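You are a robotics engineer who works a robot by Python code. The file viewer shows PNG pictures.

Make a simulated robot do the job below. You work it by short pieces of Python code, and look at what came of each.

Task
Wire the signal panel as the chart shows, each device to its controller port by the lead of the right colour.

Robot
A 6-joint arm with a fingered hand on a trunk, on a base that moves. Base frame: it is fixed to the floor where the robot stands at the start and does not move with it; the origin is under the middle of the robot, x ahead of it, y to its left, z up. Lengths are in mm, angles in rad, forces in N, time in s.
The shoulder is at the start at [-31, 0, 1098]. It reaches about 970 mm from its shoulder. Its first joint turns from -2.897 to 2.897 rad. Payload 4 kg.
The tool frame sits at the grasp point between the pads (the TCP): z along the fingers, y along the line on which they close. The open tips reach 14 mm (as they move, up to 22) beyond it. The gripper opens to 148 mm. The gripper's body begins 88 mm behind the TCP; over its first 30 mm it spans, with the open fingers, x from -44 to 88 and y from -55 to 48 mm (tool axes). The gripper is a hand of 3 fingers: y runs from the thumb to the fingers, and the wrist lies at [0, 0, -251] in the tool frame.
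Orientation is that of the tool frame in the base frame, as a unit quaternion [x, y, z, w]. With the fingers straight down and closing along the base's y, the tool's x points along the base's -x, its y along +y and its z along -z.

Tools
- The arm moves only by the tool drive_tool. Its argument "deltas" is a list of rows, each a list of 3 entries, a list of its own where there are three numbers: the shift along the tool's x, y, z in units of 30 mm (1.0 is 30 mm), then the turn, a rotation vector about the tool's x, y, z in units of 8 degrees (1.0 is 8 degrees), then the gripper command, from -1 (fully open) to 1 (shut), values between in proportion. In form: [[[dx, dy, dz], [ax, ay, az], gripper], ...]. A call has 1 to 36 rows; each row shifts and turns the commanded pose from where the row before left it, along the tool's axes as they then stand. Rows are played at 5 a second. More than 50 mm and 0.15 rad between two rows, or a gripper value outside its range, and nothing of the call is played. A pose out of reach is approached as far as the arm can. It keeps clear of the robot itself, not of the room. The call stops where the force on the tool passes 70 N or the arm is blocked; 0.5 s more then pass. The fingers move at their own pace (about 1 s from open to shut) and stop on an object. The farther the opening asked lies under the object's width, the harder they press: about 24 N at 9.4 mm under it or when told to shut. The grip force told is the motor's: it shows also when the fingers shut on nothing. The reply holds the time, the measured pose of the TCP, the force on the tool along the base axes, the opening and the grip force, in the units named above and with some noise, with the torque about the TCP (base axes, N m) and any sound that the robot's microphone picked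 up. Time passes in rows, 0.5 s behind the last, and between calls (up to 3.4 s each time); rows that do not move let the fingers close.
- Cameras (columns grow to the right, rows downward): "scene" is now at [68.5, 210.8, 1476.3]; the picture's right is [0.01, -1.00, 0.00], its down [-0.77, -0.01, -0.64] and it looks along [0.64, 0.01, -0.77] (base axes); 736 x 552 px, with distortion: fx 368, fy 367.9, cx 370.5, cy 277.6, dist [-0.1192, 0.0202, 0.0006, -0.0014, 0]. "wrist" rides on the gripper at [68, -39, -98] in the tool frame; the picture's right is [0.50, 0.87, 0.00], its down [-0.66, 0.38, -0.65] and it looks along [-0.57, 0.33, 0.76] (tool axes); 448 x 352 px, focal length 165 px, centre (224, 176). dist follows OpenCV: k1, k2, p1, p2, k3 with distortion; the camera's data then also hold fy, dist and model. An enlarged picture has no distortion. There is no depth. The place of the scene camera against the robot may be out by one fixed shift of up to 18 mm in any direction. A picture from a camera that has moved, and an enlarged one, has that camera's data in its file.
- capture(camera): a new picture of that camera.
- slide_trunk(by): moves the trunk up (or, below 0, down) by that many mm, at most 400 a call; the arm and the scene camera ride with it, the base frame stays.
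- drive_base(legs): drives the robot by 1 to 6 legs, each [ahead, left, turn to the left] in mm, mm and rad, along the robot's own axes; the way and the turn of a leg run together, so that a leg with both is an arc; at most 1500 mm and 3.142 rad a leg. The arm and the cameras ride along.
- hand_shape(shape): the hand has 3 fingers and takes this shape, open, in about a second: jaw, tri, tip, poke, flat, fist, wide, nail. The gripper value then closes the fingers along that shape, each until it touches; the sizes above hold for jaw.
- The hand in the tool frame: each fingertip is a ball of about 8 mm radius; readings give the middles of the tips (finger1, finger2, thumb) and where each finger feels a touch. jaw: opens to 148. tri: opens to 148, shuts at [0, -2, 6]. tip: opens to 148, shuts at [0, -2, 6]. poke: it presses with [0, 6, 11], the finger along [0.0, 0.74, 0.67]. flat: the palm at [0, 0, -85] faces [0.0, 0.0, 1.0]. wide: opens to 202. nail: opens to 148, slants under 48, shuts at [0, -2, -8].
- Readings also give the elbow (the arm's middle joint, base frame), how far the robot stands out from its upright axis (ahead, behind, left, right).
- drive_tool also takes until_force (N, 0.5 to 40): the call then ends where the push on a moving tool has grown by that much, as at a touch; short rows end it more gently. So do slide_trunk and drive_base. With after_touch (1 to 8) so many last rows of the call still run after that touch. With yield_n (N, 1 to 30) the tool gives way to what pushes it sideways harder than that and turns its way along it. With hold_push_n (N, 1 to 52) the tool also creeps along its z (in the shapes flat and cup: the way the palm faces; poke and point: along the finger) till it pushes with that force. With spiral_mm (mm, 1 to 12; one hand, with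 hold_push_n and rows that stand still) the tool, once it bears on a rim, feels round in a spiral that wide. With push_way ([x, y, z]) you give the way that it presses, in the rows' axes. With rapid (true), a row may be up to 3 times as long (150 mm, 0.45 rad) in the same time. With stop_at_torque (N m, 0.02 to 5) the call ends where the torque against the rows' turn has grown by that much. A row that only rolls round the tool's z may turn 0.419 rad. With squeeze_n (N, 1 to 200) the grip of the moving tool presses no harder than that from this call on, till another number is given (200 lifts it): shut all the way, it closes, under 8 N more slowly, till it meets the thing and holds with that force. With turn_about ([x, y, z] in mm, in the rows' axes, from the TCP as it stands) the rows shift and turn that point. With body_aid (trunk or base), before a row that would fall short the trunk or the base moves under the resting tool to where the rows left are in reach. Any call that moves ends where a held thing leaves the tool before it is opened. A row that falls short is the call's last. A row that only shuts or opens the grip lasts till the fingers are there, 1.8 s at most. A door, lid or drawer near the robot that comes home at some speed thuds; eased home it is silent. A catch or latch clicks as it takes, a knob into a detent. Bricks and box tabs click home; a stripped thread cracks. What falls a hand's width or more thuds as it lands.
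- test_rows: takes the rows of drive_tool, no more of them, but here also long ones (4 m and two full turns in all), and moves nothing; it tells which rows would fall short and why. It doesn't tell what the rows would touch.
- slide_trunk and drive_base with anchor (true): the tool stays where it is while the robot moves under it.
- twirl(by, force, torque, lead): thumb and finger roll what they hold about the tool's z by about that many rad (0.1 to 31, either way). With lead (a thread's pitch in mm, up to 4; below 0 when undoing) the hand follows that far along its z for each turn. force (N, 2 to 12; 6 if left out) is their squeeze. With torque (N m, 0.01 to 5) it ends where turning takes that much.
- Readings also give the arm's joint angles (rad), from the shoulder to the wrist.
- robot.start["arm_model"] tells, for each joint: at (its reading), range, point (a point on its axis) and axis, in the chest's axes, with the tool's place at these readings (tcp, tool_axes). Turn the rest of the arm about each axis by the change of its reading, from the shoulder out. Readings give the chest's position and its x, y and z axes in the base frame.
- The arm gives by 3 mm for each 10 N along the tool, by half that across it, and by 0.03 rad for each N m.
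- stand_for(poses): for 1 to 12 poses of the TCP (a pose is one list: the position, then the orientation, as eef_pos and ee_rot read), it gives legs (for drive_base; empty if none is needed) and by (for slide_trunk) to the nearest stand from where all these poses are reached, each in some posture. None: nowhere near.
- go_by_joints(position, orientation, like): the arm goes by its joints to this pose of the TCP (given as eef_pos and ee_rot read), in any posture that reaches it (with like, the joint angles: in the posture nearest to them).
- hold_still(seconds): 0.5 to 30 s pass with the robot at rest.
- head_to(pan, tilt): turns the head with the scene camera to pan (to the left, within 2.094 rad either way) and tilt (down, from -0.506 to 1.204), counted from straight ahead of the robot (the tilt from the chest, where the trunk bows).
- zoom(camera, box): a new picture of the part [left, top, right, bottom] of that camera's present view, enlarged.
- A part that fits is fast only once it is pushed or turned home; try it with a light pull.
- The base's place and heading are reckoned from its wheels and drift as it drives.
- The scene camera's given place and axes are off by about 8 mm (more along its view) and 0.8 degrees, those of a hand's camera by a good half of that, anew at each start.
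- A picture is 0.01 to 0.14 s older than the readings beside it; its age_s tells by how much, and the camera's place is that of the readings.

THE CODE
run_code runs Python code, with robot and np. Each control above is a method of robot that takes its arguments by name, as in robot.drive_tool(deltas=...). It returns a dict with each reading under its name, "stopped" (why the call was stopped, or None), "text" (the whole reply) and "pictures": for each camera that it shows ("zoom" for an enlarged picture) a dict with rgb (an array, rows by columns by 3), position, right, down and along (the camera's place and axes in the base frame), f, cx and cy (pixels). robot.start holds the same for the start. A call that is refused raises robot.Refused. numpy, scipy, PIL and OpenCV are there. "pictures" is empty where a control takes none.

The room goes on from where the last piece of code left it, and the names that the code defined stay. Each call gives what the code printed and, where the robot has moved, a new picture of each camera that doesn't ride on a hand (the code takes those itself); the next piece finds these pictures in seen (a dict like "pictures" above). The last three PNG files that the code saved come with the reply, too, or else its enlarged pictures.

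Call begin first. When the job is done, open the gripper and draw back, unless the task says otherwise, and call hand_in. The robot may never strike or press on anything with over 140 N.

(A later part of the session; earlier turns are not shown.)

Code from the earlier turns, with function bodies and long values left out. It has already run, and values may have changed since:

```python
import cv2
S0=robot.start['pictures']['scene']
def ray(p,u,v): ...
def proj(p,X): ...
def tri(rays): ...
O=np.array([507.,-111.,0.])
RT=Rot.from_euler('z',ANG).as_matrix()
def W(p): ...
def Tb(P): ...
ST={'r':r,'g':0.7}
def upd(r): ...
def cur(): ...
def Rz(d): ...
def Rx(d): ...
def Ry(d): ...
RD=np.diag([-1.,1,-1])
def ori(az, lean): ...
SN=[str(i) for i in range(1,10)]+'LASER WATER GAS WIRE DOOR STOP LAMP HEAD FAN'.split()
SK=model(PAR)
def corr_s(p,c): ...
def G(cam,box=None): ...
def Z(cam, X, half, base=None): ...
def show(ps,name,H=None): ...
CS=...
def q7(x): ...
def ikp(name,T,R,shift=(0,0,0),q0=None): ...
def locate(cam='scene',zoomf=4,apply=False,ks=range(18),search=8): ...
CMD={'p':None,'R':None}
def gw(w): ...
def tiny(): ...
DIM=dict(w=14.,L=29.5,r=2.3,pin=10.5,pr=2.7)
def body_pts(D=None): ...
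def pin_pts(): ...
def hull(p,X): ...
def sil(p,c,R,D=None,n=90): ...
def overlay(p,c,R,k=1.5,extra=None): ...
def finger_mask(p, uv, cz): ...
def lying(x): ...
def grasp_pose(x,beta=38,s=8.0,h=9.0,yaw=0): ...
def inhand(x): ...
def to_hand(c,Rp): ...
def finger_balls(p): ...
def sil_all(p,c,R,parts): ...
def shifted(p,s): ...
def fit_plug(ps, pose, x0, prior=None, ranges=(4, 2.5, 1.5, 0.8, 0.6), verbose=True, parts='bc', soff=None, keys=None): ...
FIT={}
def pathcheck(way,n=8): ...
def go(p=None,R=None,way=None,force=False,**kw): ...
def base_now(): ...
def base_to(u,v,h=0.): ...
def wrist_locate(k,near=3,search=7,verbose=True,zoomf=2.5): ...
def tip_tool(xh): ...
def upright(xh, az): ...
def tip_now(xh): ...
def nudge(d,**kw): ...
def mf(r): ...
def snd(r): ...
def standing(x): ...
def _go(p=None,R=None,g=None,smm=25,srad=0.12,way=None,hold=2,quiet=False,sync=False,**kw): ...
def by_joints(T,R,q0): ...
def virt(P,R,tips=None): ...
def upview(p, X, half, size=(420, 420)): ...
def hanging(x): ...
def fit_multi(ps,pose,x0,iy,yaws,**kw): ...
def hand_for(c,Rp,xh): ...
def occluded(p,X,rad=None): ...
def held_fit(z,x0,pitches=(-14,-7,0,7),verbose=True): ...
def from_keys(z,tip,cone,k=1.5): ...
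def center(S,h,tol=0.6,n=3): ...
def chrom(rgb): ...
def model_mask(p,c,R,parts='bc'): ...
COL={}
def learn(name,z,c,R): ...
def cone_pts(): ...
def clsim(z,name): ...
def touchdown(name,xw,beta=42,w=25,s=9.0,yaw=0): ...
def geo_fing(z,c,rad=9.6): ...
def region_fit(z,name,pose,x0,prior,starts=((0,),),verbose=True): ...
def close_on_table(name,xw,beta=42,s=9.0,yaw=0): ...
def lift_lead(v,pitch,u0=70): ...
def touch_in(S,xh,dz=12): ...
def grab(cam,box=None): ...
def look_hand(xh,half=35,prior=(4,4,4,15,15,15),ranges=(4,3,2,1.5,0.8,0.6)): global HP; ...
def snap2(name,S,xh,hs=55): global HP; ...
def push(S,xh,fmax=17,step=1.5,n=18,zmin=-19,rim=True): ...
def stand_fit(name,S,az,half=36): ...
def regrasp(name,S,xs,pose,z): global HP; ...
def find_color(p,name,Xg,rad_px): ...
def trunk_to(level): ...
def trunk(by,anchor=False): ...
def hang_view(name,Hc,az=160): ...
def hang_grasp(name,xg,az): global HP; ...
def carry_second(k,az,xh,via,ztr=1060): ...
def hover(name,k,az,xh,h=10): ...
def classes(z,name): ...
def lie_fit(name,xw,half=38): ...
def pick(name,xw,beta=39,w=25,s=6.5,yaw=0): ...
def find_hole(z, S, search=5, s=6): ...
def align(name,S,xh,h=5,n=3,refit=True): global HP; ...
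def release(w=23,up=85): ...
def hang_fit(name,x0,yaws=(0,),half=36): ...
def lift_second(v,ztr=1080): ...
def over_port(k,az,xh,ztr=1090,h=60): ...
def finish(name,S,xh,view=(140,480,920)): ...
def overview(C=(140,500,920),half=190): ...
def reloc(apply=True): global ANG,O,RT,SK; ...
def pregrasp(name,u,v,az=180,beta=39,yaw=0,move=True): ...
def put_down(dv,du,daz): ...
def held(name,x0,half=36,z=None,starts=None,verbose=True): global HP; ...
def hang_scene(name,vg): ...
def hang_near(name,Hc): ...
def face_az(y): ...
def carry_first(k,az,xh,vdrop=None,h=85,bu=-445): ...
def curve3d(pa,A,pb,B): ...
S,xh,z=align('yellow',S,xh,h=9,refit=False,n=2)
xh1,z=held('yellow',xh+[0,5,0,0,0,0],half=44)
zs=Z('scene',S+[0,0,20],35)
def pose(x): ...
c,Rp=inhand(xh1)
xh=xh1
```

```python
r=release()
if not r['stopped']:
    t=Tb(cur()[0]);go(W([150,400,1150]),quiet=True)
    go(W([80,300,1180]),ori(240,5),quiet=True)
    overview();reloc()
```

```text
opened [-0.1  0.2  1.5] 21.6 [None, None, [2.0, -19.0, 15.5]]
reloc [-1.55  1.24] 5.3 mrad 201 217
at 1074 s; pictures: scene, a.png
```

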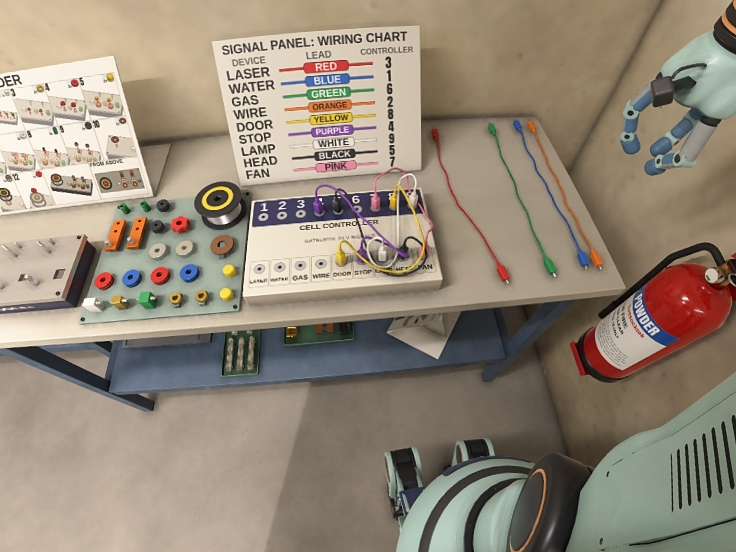

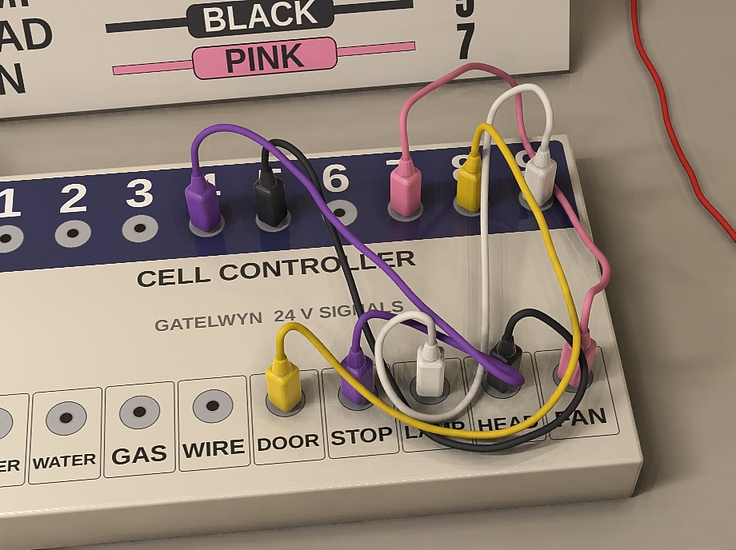

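```python
ps=G('scene')
S0c=dict(S0);S0c['head']=[0,0,0];S0c=corr_s(S0c,CS)
print('extinguisher valve',*[Tb(a) if i==0 else a for i,a in enumerate(tri([ray(S0c,605,272),ray(ps,706,262)]))])
print('hose',*[Tb(a) if i==0 else a for i,a in enumerate(tri([ray(S0c,583,259),ray(ps,695,245)]))])
z=Z('scene',W([60,60,866]),60);ch=chrom(z['rgb'])
for n,T in dict(blue=[63,65,873],orange=[59,35,873]).items():
    i,j=proj(z,W(T))[0].astype(int);COL[n]=np.median(ch[j-4:j+5,i-4:i+5].reshape(-1,3),0);print(n,COL[n])
base_to(-275,280)
xb,z=pregrasp('blue',60,63,yaw=15,beta=48)
zo=Z('wrist',W([56,33,867]),42)
xo=region_fit(zo,'orange',lying,[56,33,180,0],(6,6,10,0.3),starts=[(a,b,0,0) for a in(-5,5) for b in(-5,5)])
show([overlay(z,*lying(xb)),overlay(zo,*lying(xo))],'a.png',440)
```

```text
extinguisher valve [ 167.89 -554.72  600.79] [4.4, 4.4]
hose [ 119.44 -319.57  786.77] [3.7, 3.7]
blue [-0.45  0.55  4.55]
orange [ 0.69 -0.98  4.69]
base (array([-275.66,  280.45]), np.float64(-0.0005815550274310688)) None
region [ 59.4   59.17 178.32  -0.23] plug mm2 455, bad mm2 42.6
fit [ 58.82  58.79 177.15  -1.22] pts [102] inl 1.00 med 0.07
region [ 55.85  29.41 180.56  -0.21] plug mm2 524, bad mm2 51.7
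at 1080 s; pictures: scene, a.png
```

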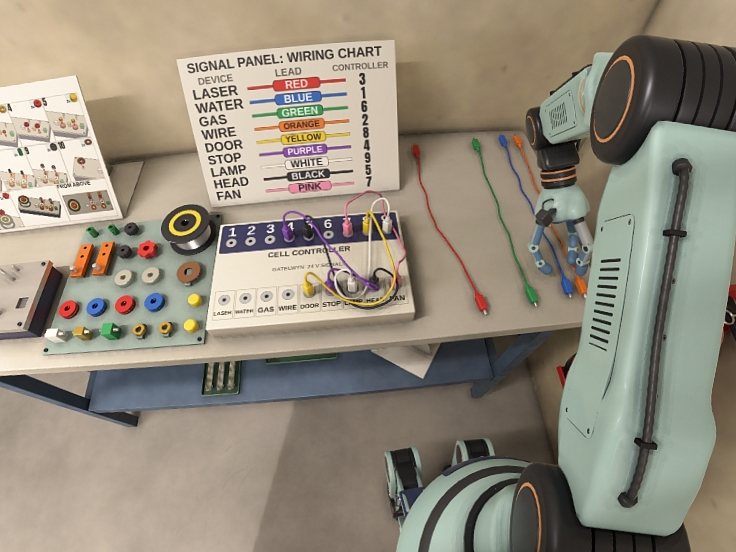

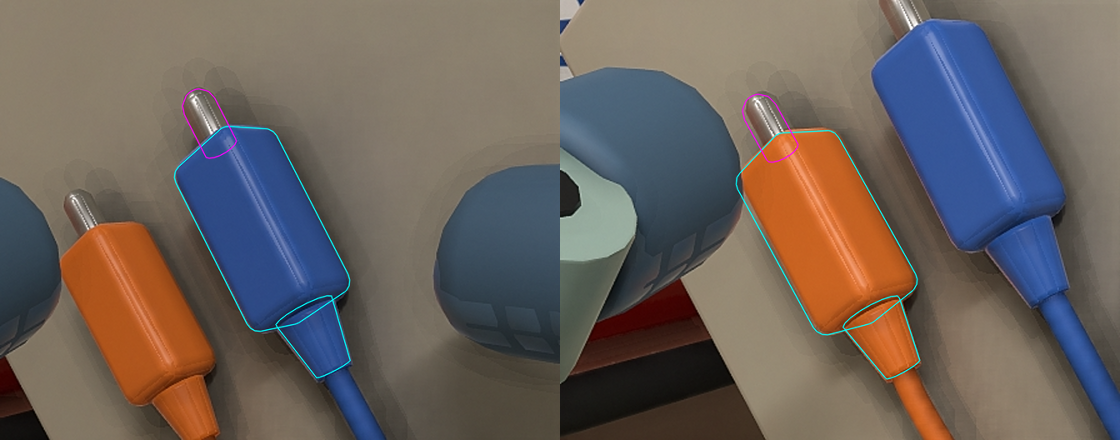

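```python
learn('blue',z,*lying(xb));learn('orange',zo,*lying(xo))
Pg,Rg=grasp_pose(xb,beta=48,s=21,yaw=15);Pg=Pg+RT@np.array([0,1.5,0])
go(Pg+[0,0,22],Rg,g=gw(18),smm=6,hold=4,quiet=True)
r=go(Pg+[0,0,-5],smm=2,until_force=3,hold=0,quiet=True)
p,R=cur();tp=[Tb(p+R@np.array(t)).round(1) for t in r['fingertips']];print('tips',tp,r.get('touch'))
assert tp[0][2]<872
r=nudge([0,0,-1],g=1.0,hold=8,squeeze_n=6,quiet=True);print(r['fingertips'],r.get('touch'))
z2=Z('wrist',lying(xb)[0],55)
nudge([0,0,4],smm=2,hold=0,quiet=True)
go(CMD['p']+RT@np.array([5,34,0]),Rz(-18)@CMD['R'],smm=5,srad=0.04,quiet=True)
nudge([0,0,-8],smm=1.5,until_force=3,hold=0,quiet=True)
nudge([0,0,1.5],g=gw(24),hold=4,quiet=True)
nudge(-CMD['R'][:,2]*25+[0,0,25],smm=8,quiet=True)
xo,z=pregrasp('orange',56,30)
show([z2,G('wrist'),overlay(z,*lying(xo))],'a.png',352)
```

```text
colour blue [-0.42  0.54  4.53] [0.06 0.04 0.14]
colour orange [ 0.67 -0.91  4.78] [0.05 0.14 0.13]
tips [array([ 76.2,  73.6, 868.5]), array([ 82.4,  45.4, 870.1]), array([ 60.8,  56.3, 886.3])] [[11.8, 10.9, 15.3], [-10.0, 11.8, 14.2], None]
[[8.8, 5.6, 5.0], [-6.8, 3.1, 4.1], [0.6, -7.9, 5.2]] [[5.2, 3.8, 10.3], [-2.0, 3.9, 6.5], [0.2, -3.8, 9.7]]
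region [ 53.84  28.45 179.52  -0.24] plug mm2 508, bad mm2 35.4
fit [ 53.52  28.33 178.68  -0.63] pts [98] inl 1.00 med 0.06
at 1099 s; pictures: scene, a.png
```

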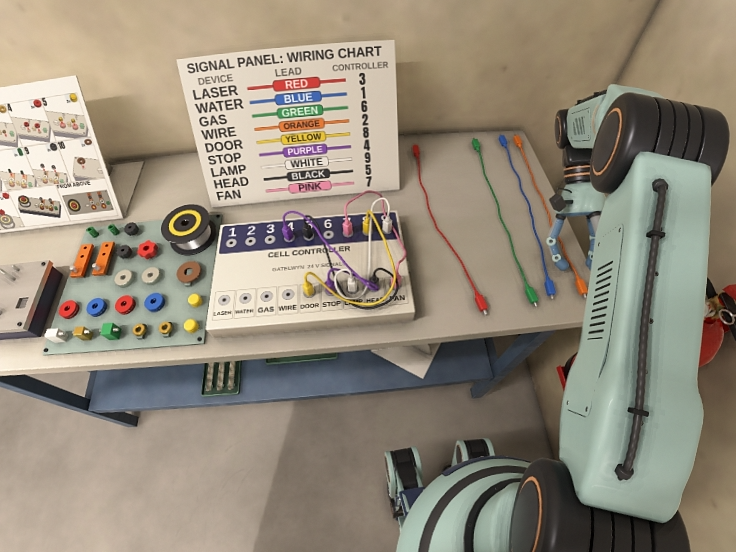

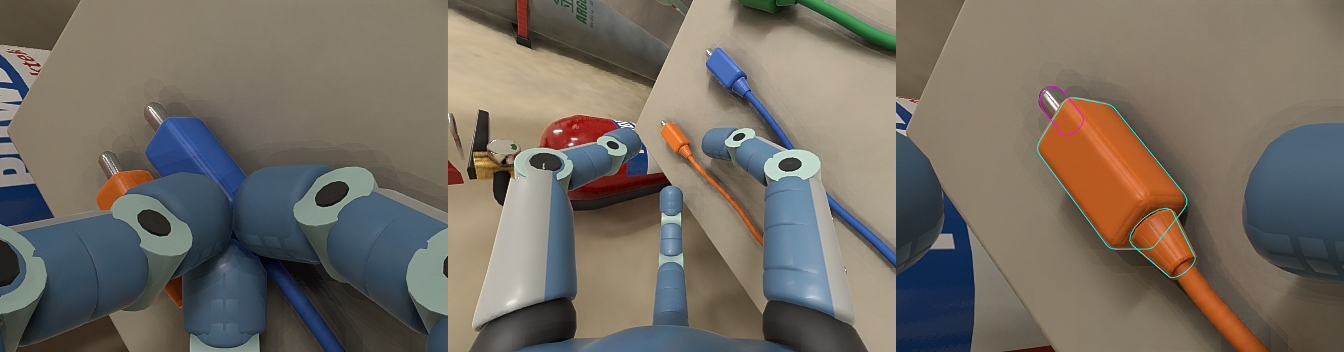

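```python
xh,z=pick('orange',xo)
assert abs(xh[3]-33)<12 and 7<xh[2]<17, xh
go(way=[(W([110,35,1040]),ori(180,-20)),(W([160,40,1190]),ori(180,10)),(W([175,45,1330]),ori(170,30))],smm=14,srad=0.07,hold=4)
k=SN.index('WIRE')
carry_first(k,135,xh,vdrop=582)
xh,z=held('orange',xh)
show([overlay(z,*inhand(xh)),G('wrist')],'b.png',440)
```

```text
fit [ 53.71  30.89 178.9    0.12] pts [78] inl 1.00 med 0.06
  corr [0.17 2.57 0.  ]
tips [array([ 60.7,  45.5, 867.6]), array([ 59.3,  16. , 868.6]), array([ 43.1,  31.7, 888.5])] [[18.1, 14.9, 11.3], [-17.5, 15.6, 11.0], None]
[-0.19 -0.45  4.  ] [[12.8, 6.7, 5.2], [-12.2, 4.6, 4.7], [-0.4, -7.3, 5.7]] [[7.1, 5.4, 5.1], [-6.9, 5.5, 4.9], [0.2, -3.4, 8.7]]
[[12.0, 5.9, 5.0], [-12.0, 5.7, 6.2], [0.9, -5.3, 4.3]] [[6.9, 6.4, 5.2], [-6.9, 5.8, 5.8], [0.4, 0.2, 8.0]]
held [ 0.08  5.41 11.87 34.63  0.24  0.44] n 58 inl 1.00 tip [ 0.18 -8.43 31.9 ] contacts [[7.0, -2.6, -6.3], [-6.8, -2.7, -5.5], [0.5, -6.1, -0.5]]
T=[ 172.8   44.4 1332.6] F=[ 0.2  0.2 -0.1] w=5.7 q=[0.66, -0.01, 0.0, 1.3, 0.34, 1.26, -0.49] err=3.4mm 0.5deg  [] []
base (array([-445.79,  284.38]), np.float64(-0.0015815550274310697)) None
base (array([-449.16,  420.68]), np.float64(0.0054184449725689365)) None
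T=[  72.9  591.5 1016.7] F=[-0.2  0.1 -0.5] w=6.5 q=[-0.58, 0.41, 0.0, 1.65, -0.84, 1.0, 1.85] err=2.0mm 0.3deg  [] []
held [ 0.3   6.05 11.9  31.71  0.27 -0.12] n 51 inl 0.96 tip [ 0.41 -6.75 32.62] contacts [[7.3, -3.4, -5.7], [-6.8, -3.3, -6.0], [-0.1, -6.3, -0.7]]
at 1143 s; pictures: scene, a.png, b.png
```

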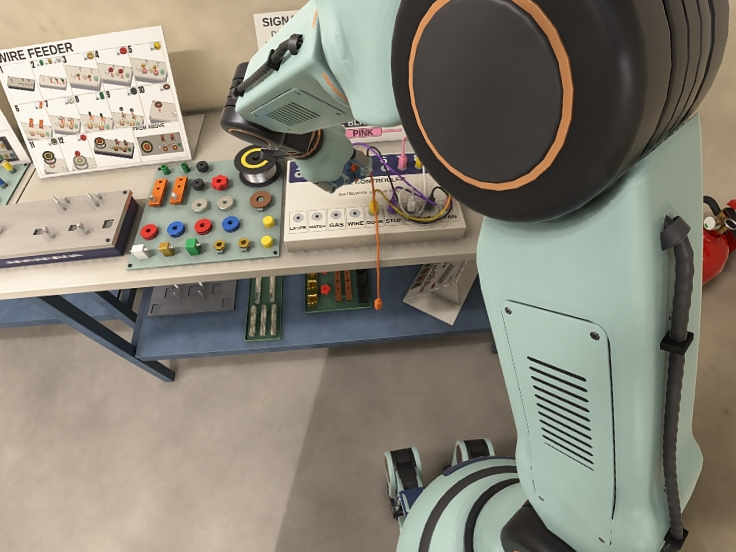

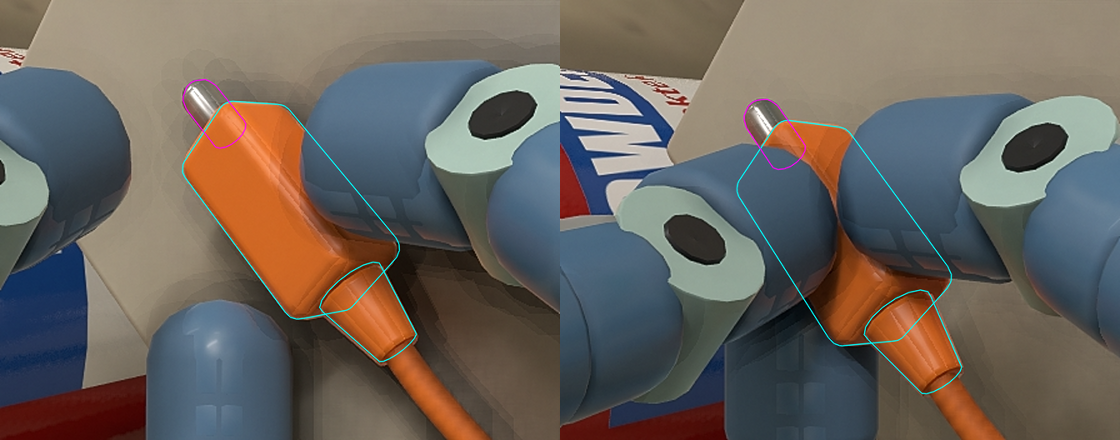

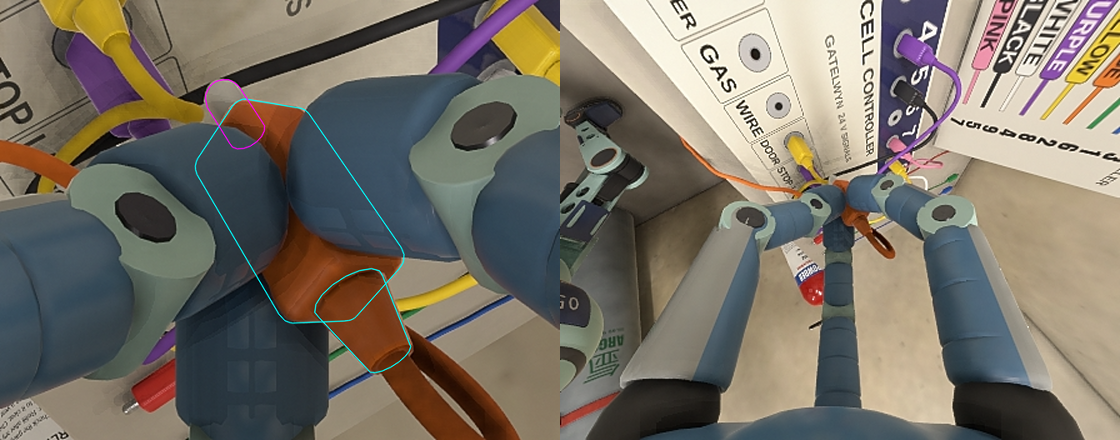

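```python
S,xh=hover('orange',k,135,xh,h=10)
S,xh,z=align('orange',S,xh,refit=False)
t=touch_in(S,xh)
snap2('orange',S,xh)
```

```text
sockets ['6', 'GAS', 'WIRE'] shift [-1.24  3.67 -0.72] yaw -1.2 mrad rms 0.13
held [ 0.25  6.   11.9  32.22  0.37  0.15] n 52 inl 0.94 tip [ 0.41 -6.98 32.5 ] contacts [[6.5, -2.9, -6.1], [-7.3, -2.8, -6.2], [-0.0, -5.6, -0.5]]
sockets ['3', '6', 'GAS', 'WIRE'] shift [-1.65  3.94 -1.6 ] yaw 0.3 mrad rms 0.28
  corr [-0.42  2.65 -7.78] score 0.95
  corr [0.13 1.39 0.83] score 0.94
  corr [ 0.36 -0.7  -0.15] score 0.94
touch at [-1.66  1.11 -2.95] [0.2, 0.0, 0.6] True
at 1154 s; pictures: scene, a.png
```

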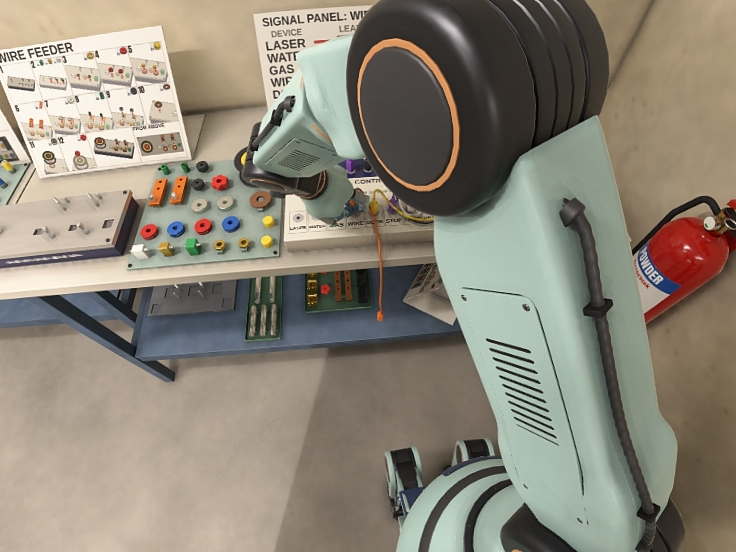

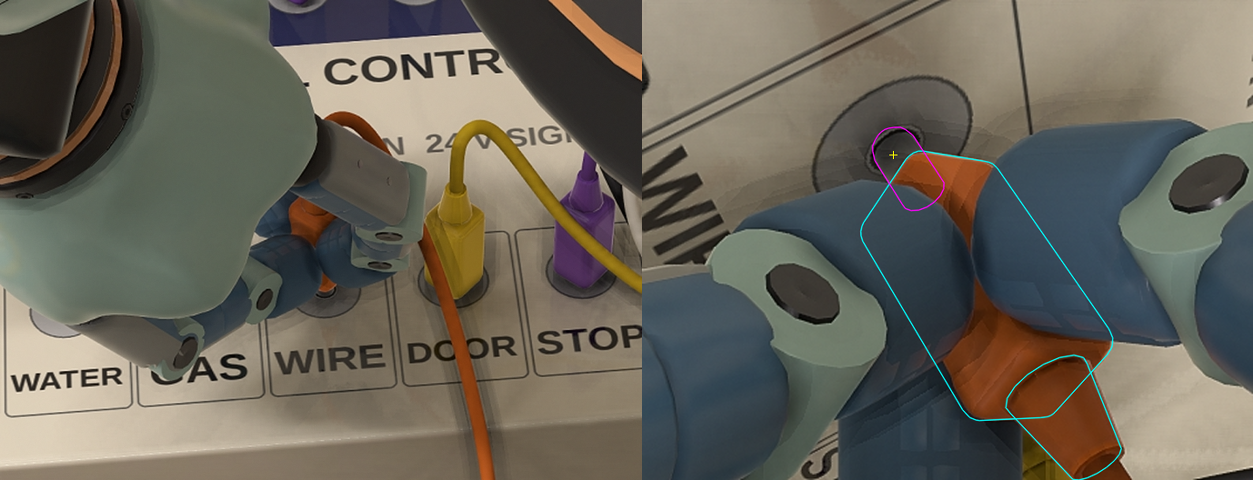

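```python
def second_pick(name,vg):
    Hc,im=hang_scene(name,vg)
    if not(-60<Tb(Hc)[0]<-5 and abs(Tb(Hc)[1]-vg)<45): show([im,G('wrist')],'b.png',352);raise RuntimeError('hang not found')
    xg,z=hang_near(name,Hc)
    show([im,overlay(z,*hanging(xg))],'b.png',264)
    assert FIT['inl']>0.8
    print('az',face_az(xg[5]))
    return hang_grasp(name,xg,face_az(xg[5]))
if finish('orange',S,xh): xh=second_pick('orange',540)
```

```text
T=[ 69.  600.4 922.3] F=[-0.7  0.8 10. ] w=5.7 q=[-0.56, 0.55, 0.0, 1.7, -0.91, 0.85, 1.99] err=5.5mm 0.4deg  ['heard: snap'] []
-3.4:2 -3.5:5 -3.8:5 -4.4:7 -6.2:9 -6.7:10 -7.7:13 -9.6:10* -10.9:11 -11.3:14 | tip [ -2.9   1.2 -11.3] F [-0.7  0.6 13.6] [[12.6, 7.5, 6.1], [-10.9, 6.9, 4.4], [-0.3, -2.8, 3.5]] SNAP
opened [ 0.1 -0.1  1.1] 22.9 [None, None, [2.9, -18.9, 14.2]]
hang [-28.64 541.8  626.  ] 13.984499
trunk [-45.0, 272.0] [-101.03  562.22  841.7 ] None
fit [-26.23 540.45 622.5    4.89   2.31 171.11] pts [93] inl 1.00 med 0.05
az 171.11065092437542
fit [-25.81 543.71 624.35   3.19   1.79 168.39] pts [96] inl 1.00 med 0.05
  in hand [5.54 1.49 8.47]
fit [-24.59 541.29 624.52   3.79   2.15 167.84] pts [98] inl 0.96 med 0.05
  in hand [-0.43  2.6  12.72]
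[[10.6, 6.0, 4.8], [-12.7, 6.4, 4.9], [0.1, -9.5, 4.4]] [[5.6, 5.7, 4.7], [-8.3, 5.5, 4.7], [0.1, -4.2, 5.9]]
held [-1.37  2.95  9.11 21.42 -0.52 -0.05] n 59 inl 0.93 tip [-1.6  -5.94 31.78] contacts [[7.1, 1.4, -5.4], [-6.8, 1.2, -5.2], [1.7, -7.4, -0.6]]
at 1194 s; pictures: scene, b.png, a.png
```

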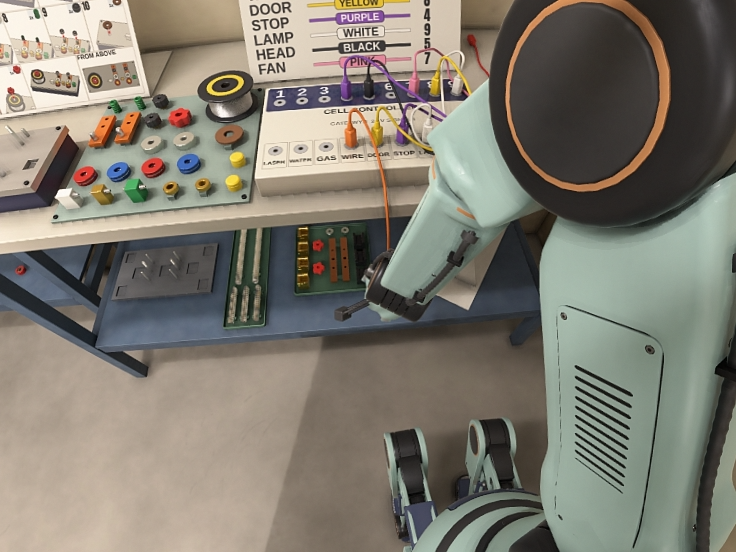

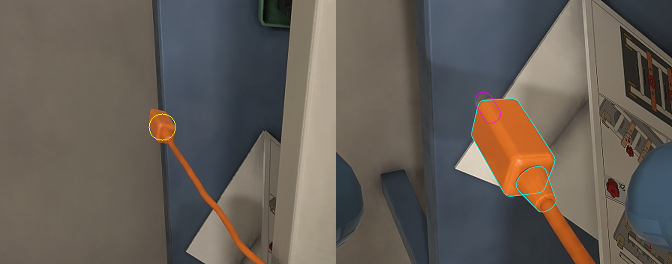

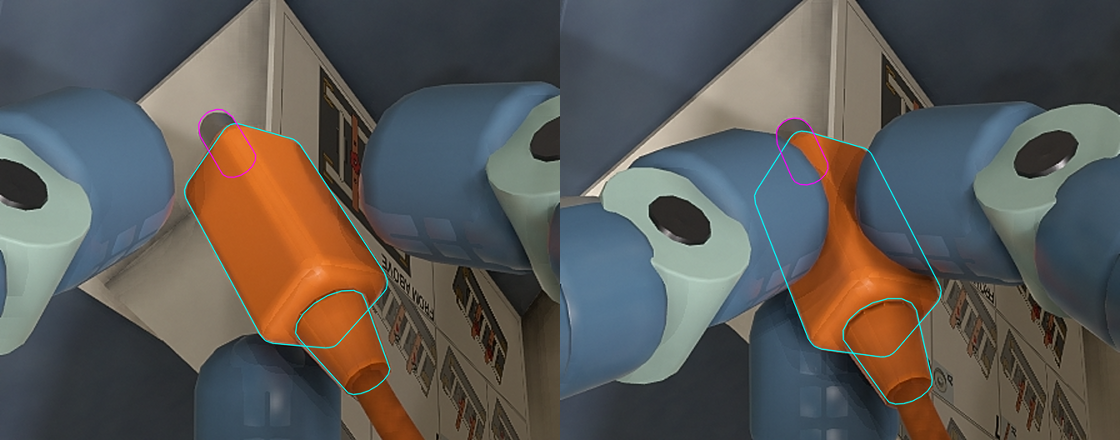

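```python
k=SN.index('2')
lift_second(535)
base_to(-300,420)
go(W([120,530,1150]),ori(125,20),smm=12,srad=0.08,quiet=True)
go(W([180,540,1140]),ori(100,20),smm=10,srad=0.08,quiet=True)
base_to(-300,520)
go(W([170,590,1110]),ori(80,20),smm=10,srad=0.08,quiet=True)
base_to(-300,590)
over_port(k,28,xh,ztr=1060)
xh,z=held('orange',xh)
show([overlay(z,*inhand(xh)),G('wrist')],'a.png',440)
```

```text
trunk [-245.0, 72.0] [ -91.03  534.41 1080.7 ] None
base (array([-299.24,  415.91]), np.float64(0.0054184449725689365)) None
base (array([-297.57,  520.89]), np.float64(0.00941844497256894)) None
base (array([-302.57,  587.31]), np.float64(0.0054184449725689365)) None
T=[212.  661.1 994.8] F=[ 0.1 -0.  -0.1] w=11.2 q=[-0.19, 0.66, 0.0, 1.14, -0.14, 1.54, 2.88] err=1.6mm 0.2deg  [] []
held [-1.06  3.78  8.87 17.64 -0.98 -1.56] n 57 inl 0.95 tip [-1.48 -3.6  32.07] contacts [[8.1, 1.0, -4.3], [-5.9, 1.6, -4.8], [1.3, -5.8, -0.6]]
at 1220 s; pictures: scene, a.png
```

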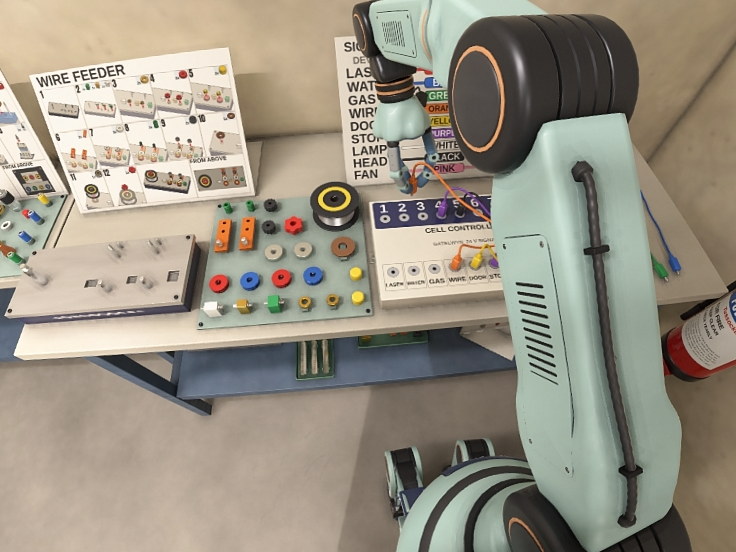

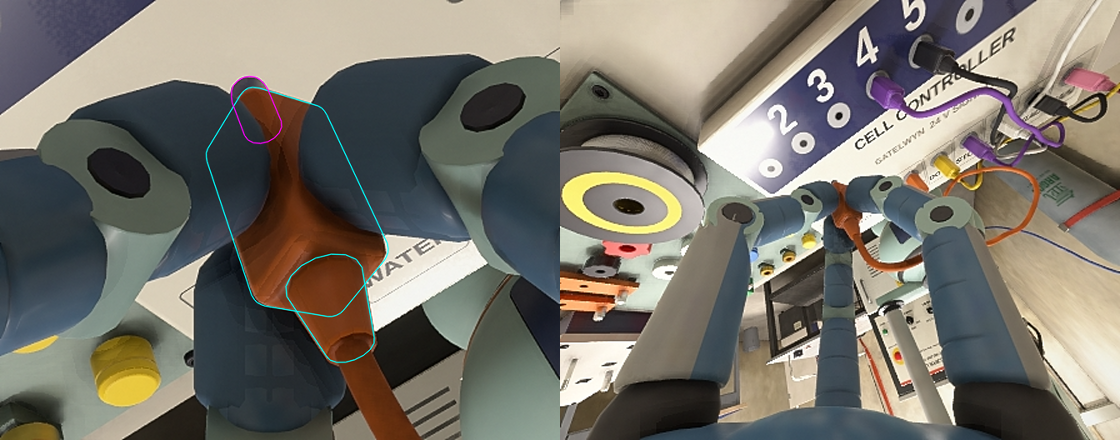

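```python
w=G('wrist');ps=G('scene')
print('spool top centre',*[Tb(a) if i==0 else a for i,a in enumerate(tri([ray(w,(627-560)*0.8,207*0.8),ray(ps,335,198)]))])
S,xh=hover('orange',k,30,xh,h=10)
S,xh,z=align('orange',S,xh,refit=False)
t=touch_in(S,xh)
snap2('orange',S,xh)
```

```text
spool top centre [259.48 801.83 913.83] [0.0, 0.0]
sockets ['1', '2', '3'] shift [ 1.6  6.6 -0.1] yaw 9.5 mrad rms 0.08
held [-1.03  3.78  8.82 17.54 -1.05 -1.35] n 59 inl 0.93 tip [-1.48 -3.56 32.03] contacts [[7.4, 0.6, -4.7], [-5.4, 2.1, -5.0], [0.9, -6.4, -1.1]]
sockets ['2', '3'] shift [ 1.62  6.76 -0.81] yaw 6.5 mrad rms 0.08
  corr [-2.81  1.91 -9.07] score 0.98
  corr [ 0.31  0.4  -1.06] score 0.96
touch at [-0.92  3.34 -3.78] [-0.5, -0.7, 0.0] True
at 1228 s; pictures: scene, a.png
```

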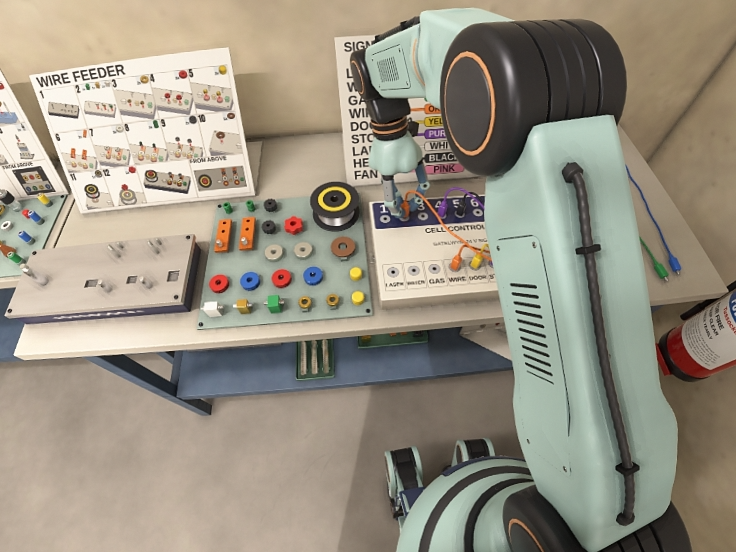

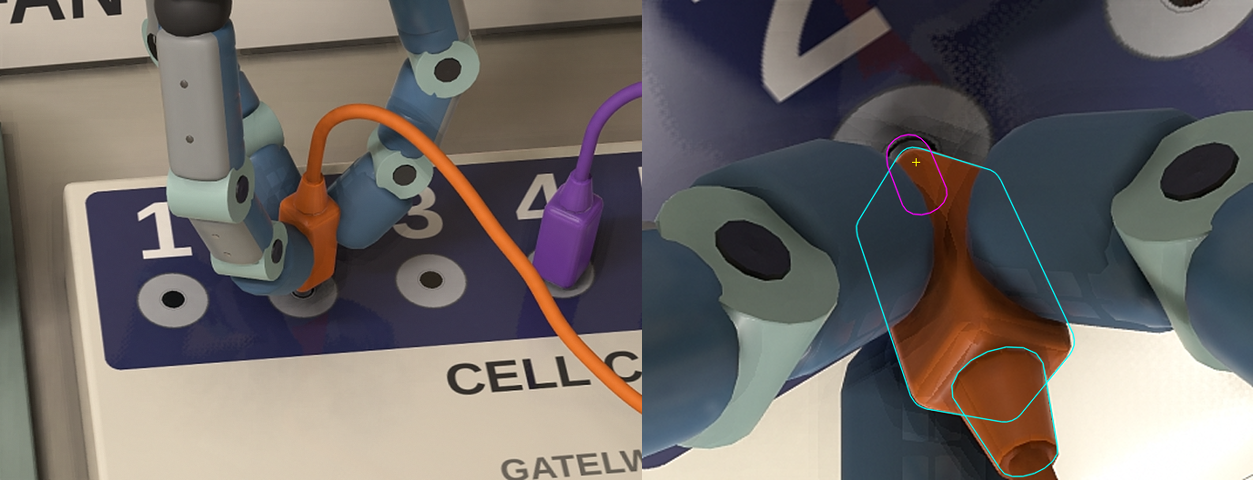

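```python
def overview(C=(140,540,920),half=190):
    b,_=base_now()
    t=Tb(cur()[0]);go(W([t[0]-50,t[1]-20,1130]),quiet=True,hold=0)
    az=np.degrees(np.arctan2(*(-(RT.T@cur()[1][:,1]))[1::-1]))%360
    if az<90: go(W([110,t[1]-80,1160]),ori(100,10),quiet=True,hold=0)
    if az>260: go(W([110,t[1]-80,1160]),ori(240,10),quiet=True,hold=0)
    go(W([b[0]+360,b[1]-230,1180]),ori(170,5),smm=22,quiet=True);upd(robot.hold_still(seconds=0.5))
    show([Z('scene',W(C),half)],'a.png')
if finish('orange',S,xh): overview();reloc()
```

```text
T=[210.2 671.2 922.6] F=[ 0.  -0.1  9. ] w=11.3 q=[-0.2, 0.69, 0.0, 1.29, -0.15, 1.3, 2.89] err=5.2mm 0.0deg  ['heard: snap'] []
-4.1:2 -3.4:4 -5.0:6 -6.4:8 -6.9:9 -7.5:11 -9.5:9 -10.6:9* -10.8:9 -11.5:14 | tip [ -1.3   2.7 -11.5] F [ 0.2  0.3 14. ] [[10.6, 6.0, 4.8], [-11.9, 6.6, 4.3], [-0.3, -7.8, 3.6]] SNAP
opened [-0.  -0.2 -0. ] 22.8 None
reloc [0.9  9.03] 6.0 mrad 194 211
at 1257 s; pictures: scene, a.png
```

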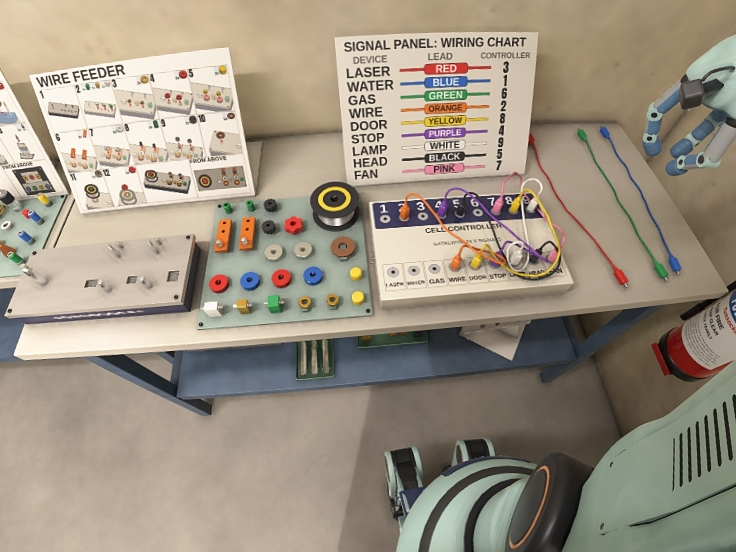

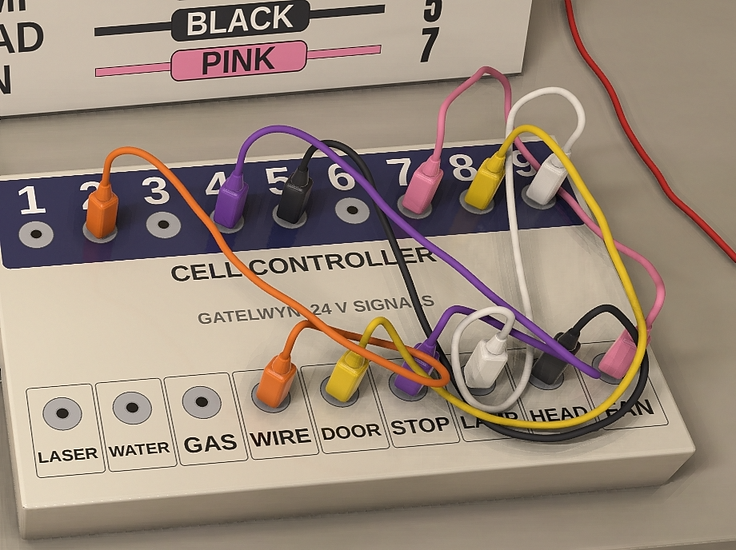

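```python
base_to(-285,295);reloc()
xg_,z=pregrasp('green',48,139)
learn('green',z,*lying(xg_))
show([overlay(z,*lying(xg_))],'c.png',264)
assert FIT['inl']>0.85
xh,z=pick('green',xg_)
assert abs(xh[3]-33)<12 and 7<xh[2]<17, xh
go(way=[(W([110,139,1040]),ori(180,-20)),(W([160,141,1190]),ori(180,10)),(W([175,143,1330]),ori(170,30))],smm=14,srad=0.07,hold=4)
k=SN.index('GAS')
carry_first(k,135,xh,vdrop=620)
xh,z=held('green',xh)
show([overlay(z,*inhand(xh)),G('wrist')],'b.png',440)
```

```text
base (array([-283.53,  299.17]), np.float64(0.012465094773285224)) None
reloc [-3.51 -2.51] 4.9 mrad 173 190
region [ 48.57 138.64 187.    -0.21] plug mm2 501, bad mm2 34.5
fit [ 47.44 137.96 186.63  -1.6 ] pts [97] inl 1.00 med 0.07
colour green [-0.77 -0.55  4.38] [0.09 0.05 0.17]
fit [ 46.29 138.82 186.34  -0.22] pts [76] inl 1.00 med 0.10
  corr [-1.09  1.14  0.  ]
tips [array([ 51.7, 155.5, 868.8]), array([ 56.3, 125.4, 868.1]), array([ 37.5, 139.1, 888.1])] [[17.6, 15.4, 11.3], [-16.5, 14.6, 9.9], None]
[ 0.12 -0.2   2.64] [[11.9, 4.5, 4.4], [-13.4, 5.2, 4.9], [0.2, -5.2, 5.5]] [[7.4, 5.2, 5.3], [-6.7, 5.5, 5.4], [-0.6, -1.7, 8.9]]
[[11.9, 5.7, 5.5], [-10.9, 6.3, 5.0], [0.4, -3.5, 3.7]] [[6.7, 5.5, 5.3], [-7.2, 5.9, 4.2], [-0.4, -0.3, 6.7]]
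held [ 0.23  4.23 12.38 34.08  1.27  0.59] n 52 inl 0.98 tip [ 0.77 -9.41 32.55] contacts [[6.8, -2.5, -6.7], [-7.1, -2.8, -8.2], [-0.4, -6.5, -2.5]]
T=[ 173.8  143.6 1329.6] F=[-0.  -0.2 -0.2] w=6.5 q=[0.45, -0.11, 0.0, 1.41, 0.21, 1.21, -0.28] err=1.4mm 0.3deg  [] []
base (array([-444.5 ,  304.62]), np.float64(0.006596114493634786)) None
base (array([-443.06,  452.7 ]), np.float64(0.011596114493634735)) None
T=[  73.6  630.7 1017.2] F=[-0.3  0.2 -0.1] w=6.5 q=[-0.58, 0.42, 0.0, 1.62, -0.82, 1.03, 1.81] err=2.8mm 0.1deg  [] []
held [ 0.19  4.88 12.62 31.73  0.28 -0.  ] n 50 inl 1.00 tip [ 0.31 -7.93 33.33] contacts [[8.0, -3.2, -7.9], [-6.9, -3.1, -7.6], [0.2, -5.8, -2.6]]
at 1309 s; pictures: scene, c.png, a.png, b.png
```

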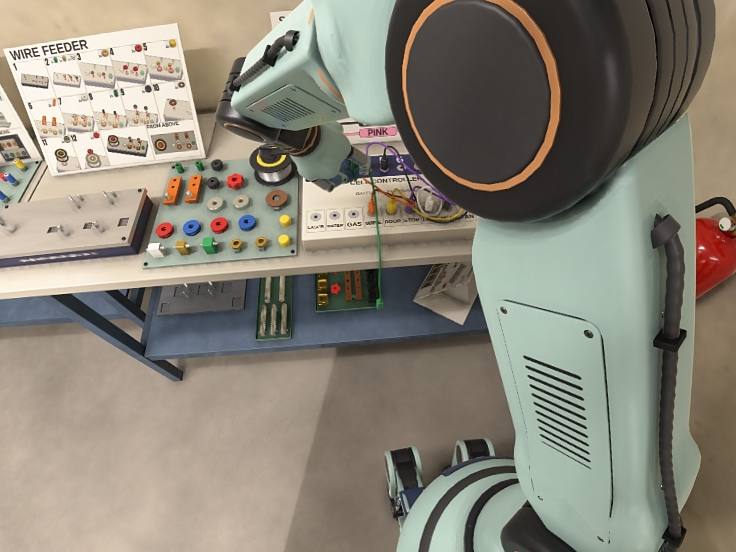

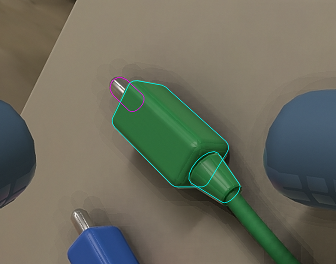

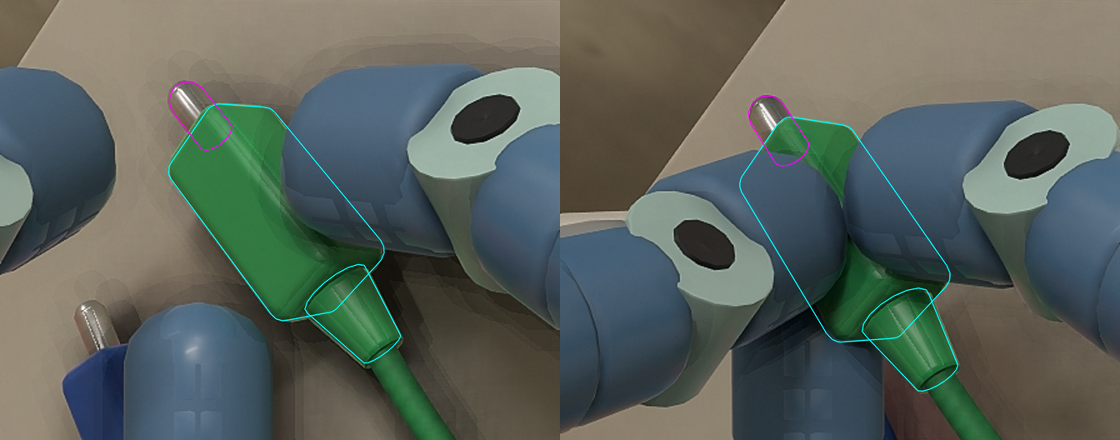

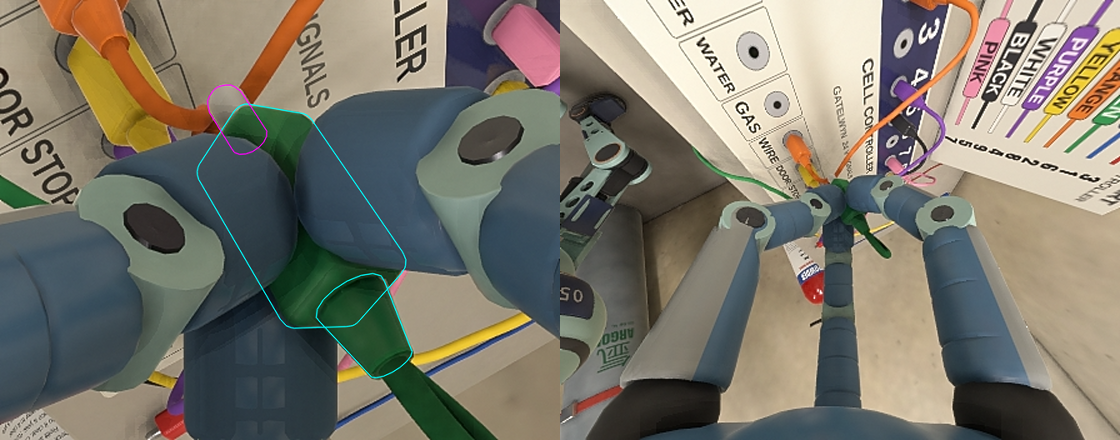

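```python
S,xh=hover('green',k,135,xh,h=10)
S,xh,z=align('green',S,xh,refit=False)
t=touch_in(S,xh)
snap2('green',S,xh)
```

```text
sockets ['3', '6', 'GAS', 'WATER'] shift [-3.23  5.65 -0.52] yaw 2.1 mrad rms 0.21
held [ 0.42  4.74 12.18 31.4   0.23  0.16] n 48 inl 1.00 tip [ 0.52 -7.95 32.96] contacts [[6.7, -2.4, -6.7], [-6.9, -1.9, -6.7], [-0.2, -5.3, -2.1]]
sockets ['3', 'GAS', 'LASER', 'WATER'] shift [-2.5   7.66 -1.92] yaw 3.9 mrad rms 0.25
  corr [-0.93  0.11 -7.62] score 0.96
  corr [ 0.19 -1.38 -0.71] score 0.94
  corr [ 0.36 -0.7  -1.12] score 0.94
touch at [-1.61  1.69 -1.22] [-0.3, 1.0, -0.2] True
at 1319 s; pictures: scene, a.png
```

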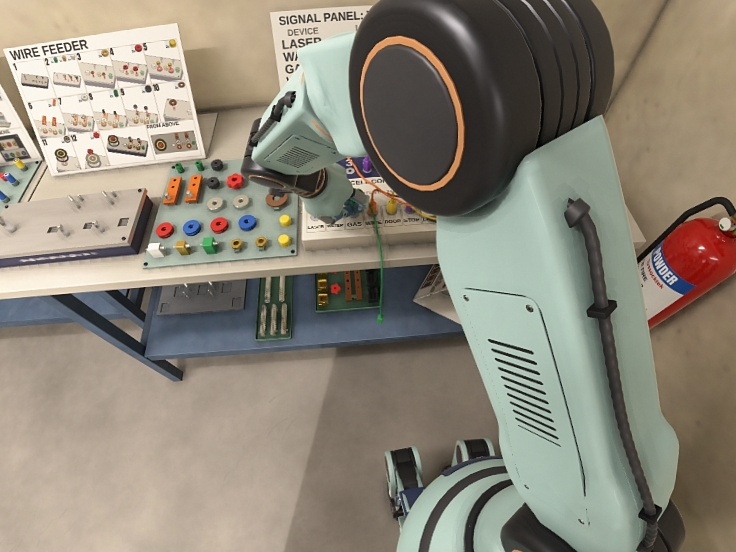

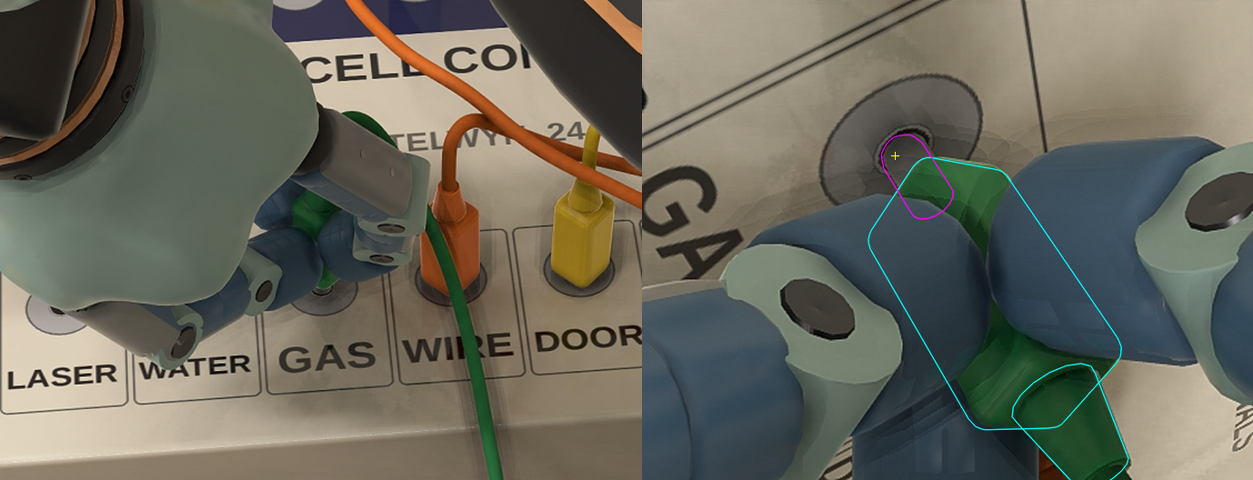

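```python
def shift_frame(S,k):
    global O,SK
    d=S-SK[k];d[2]=0;O=O+d;SK=SK+d
shift_frame(S,k)
def hang_scene(name,vg):
    go(W([-95,vg+90,1080]),ori(155,25),smm=15,g=gw(60),quiet=True)
    upd(robot.hold_still(seconds=0.5))
    Hg=W([-27,vg,626]);z=Z('wrist',Hg,130);uv,sz=find_color(z,name,Hg,42)
    o,d=ray(z,*uv);Hc=o+d*(626-o[2])/d[2];print('hang',Tb(Hc),sz)
    im=np.asarray(z['rgb']).copy();cv2.circle(im,(int(uv[0]),int(uv[1])),18,(255,255,0),1)
    return Hc,im
def hang_near(name,Hc):
    t=Tb(Hc);R_=ori(150,25)
    go(W([-100,t[1]+20,1040]),R_,quiet=True);trunk(-200)
    go(W([-100,t[1]+20,740]),R_,quiet=True)
    go(Hc-R_@np.array([0,5,70]),R_,hold=3,quiet=True)
    z=Z('wrist',Hc,70);uv,sz=find_color(z,name,Hc,70);o,d=ray(z,*uv);Hc=o+d*((Hc-o)@d)
    return hang_fit(name,np.r_[Tb(Hc),0,0,150],(-30,-10,10,30),48)
if finish('green',S,xh): xh=second_pick('green',578)
```

```text
T=[ 71.9 632.1 925.9] F=[-1.   1.2  9.3] w=8.4 q=[-0.56, 0.55, 0.0, 1.68, -0.88, 0.86, 1.96] err=6.4mm 0.4deg  ['heard: snap'] []
-1.1:2 -1.4:4 -3.3:5 -3.8:6 -4.6:8 -6.2:11 -7.3:10 -6.8:9* -8.9:10 -9.1:12 | tip [-1.4  0.9 -9.1] F [-1.1  2.  12.5] [[12.2, 6.2, 5.4], [-10.9, 6.3, 5.0], [-0.8, -4.2, 3.7]] SNAP
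opened [-0.2  0.4  0.3] 23.5 None
hang [-30.82 568.66 626.  ] 14.387598
trunk [-44.0, 273.0] [-100.24  586.86  841.4 ] None
fit [-29.24 571.06 629.76   5.21   1.08 165.37] pts [95] inl 1.00 med 0.04
az 165.3660237705749
fit [-31.06 573.45 631.84   3.44   0.69 162.98] pts [96] inl 1.00 med 0.04
  in hand [ 3.65 -0.71  7.94]
fit [-33.32 571.07 626.38   2.77   1.03 158.1 ] pts [87] inl 1.00 med 0.01
  in hand [-1.49 -0.92 13.8 ]
[[13.0, 5.0, 5.9], [-11.3, 4.7, 5.8], [0.4, -10.3, 5.2]] [[8.5, 4.8, 7.0], [-6.5, 5.3, 6.2], [0.4, -4.8, 7.5]]
held [ 0.27  1.07 10.51 21.6  -0.75  1.35] n 61 inl 0.85 tip [-0.05 -7.9  33.15] contacts [[8.4, 2.6, -4.9], [-6.6, 2.8, -5.7], [0.3, -6.1, -0.8]]
at 1360 s; pictures: scene, b.png, a.png
```

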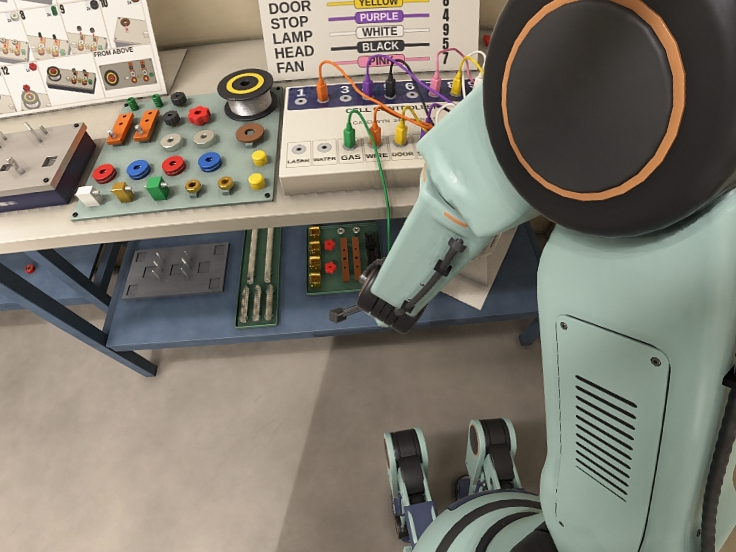

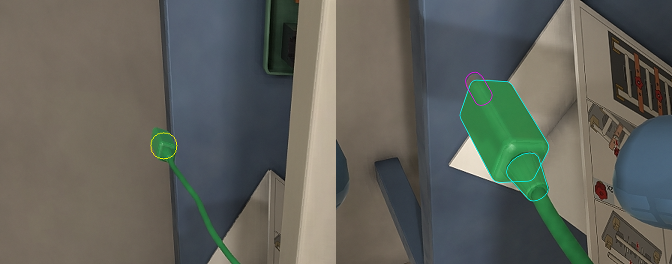

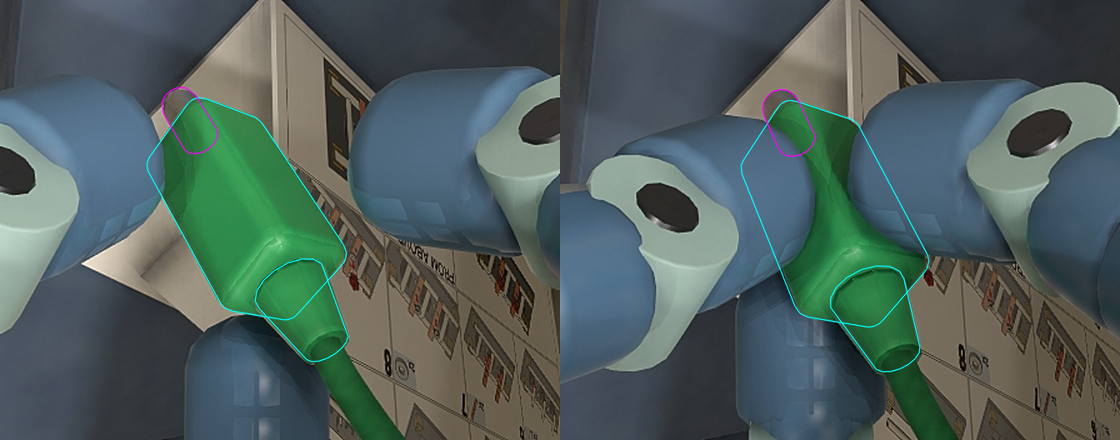

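```python
print(xh, base_now())
```

```text
[ 0.27  1.07 10.51 21.6  -0.75  1.35] (array([-440.19,  447.12]), np.float64(0.011596114493634735))
at 1360 s; pictures: none, as the robot has not moved
```

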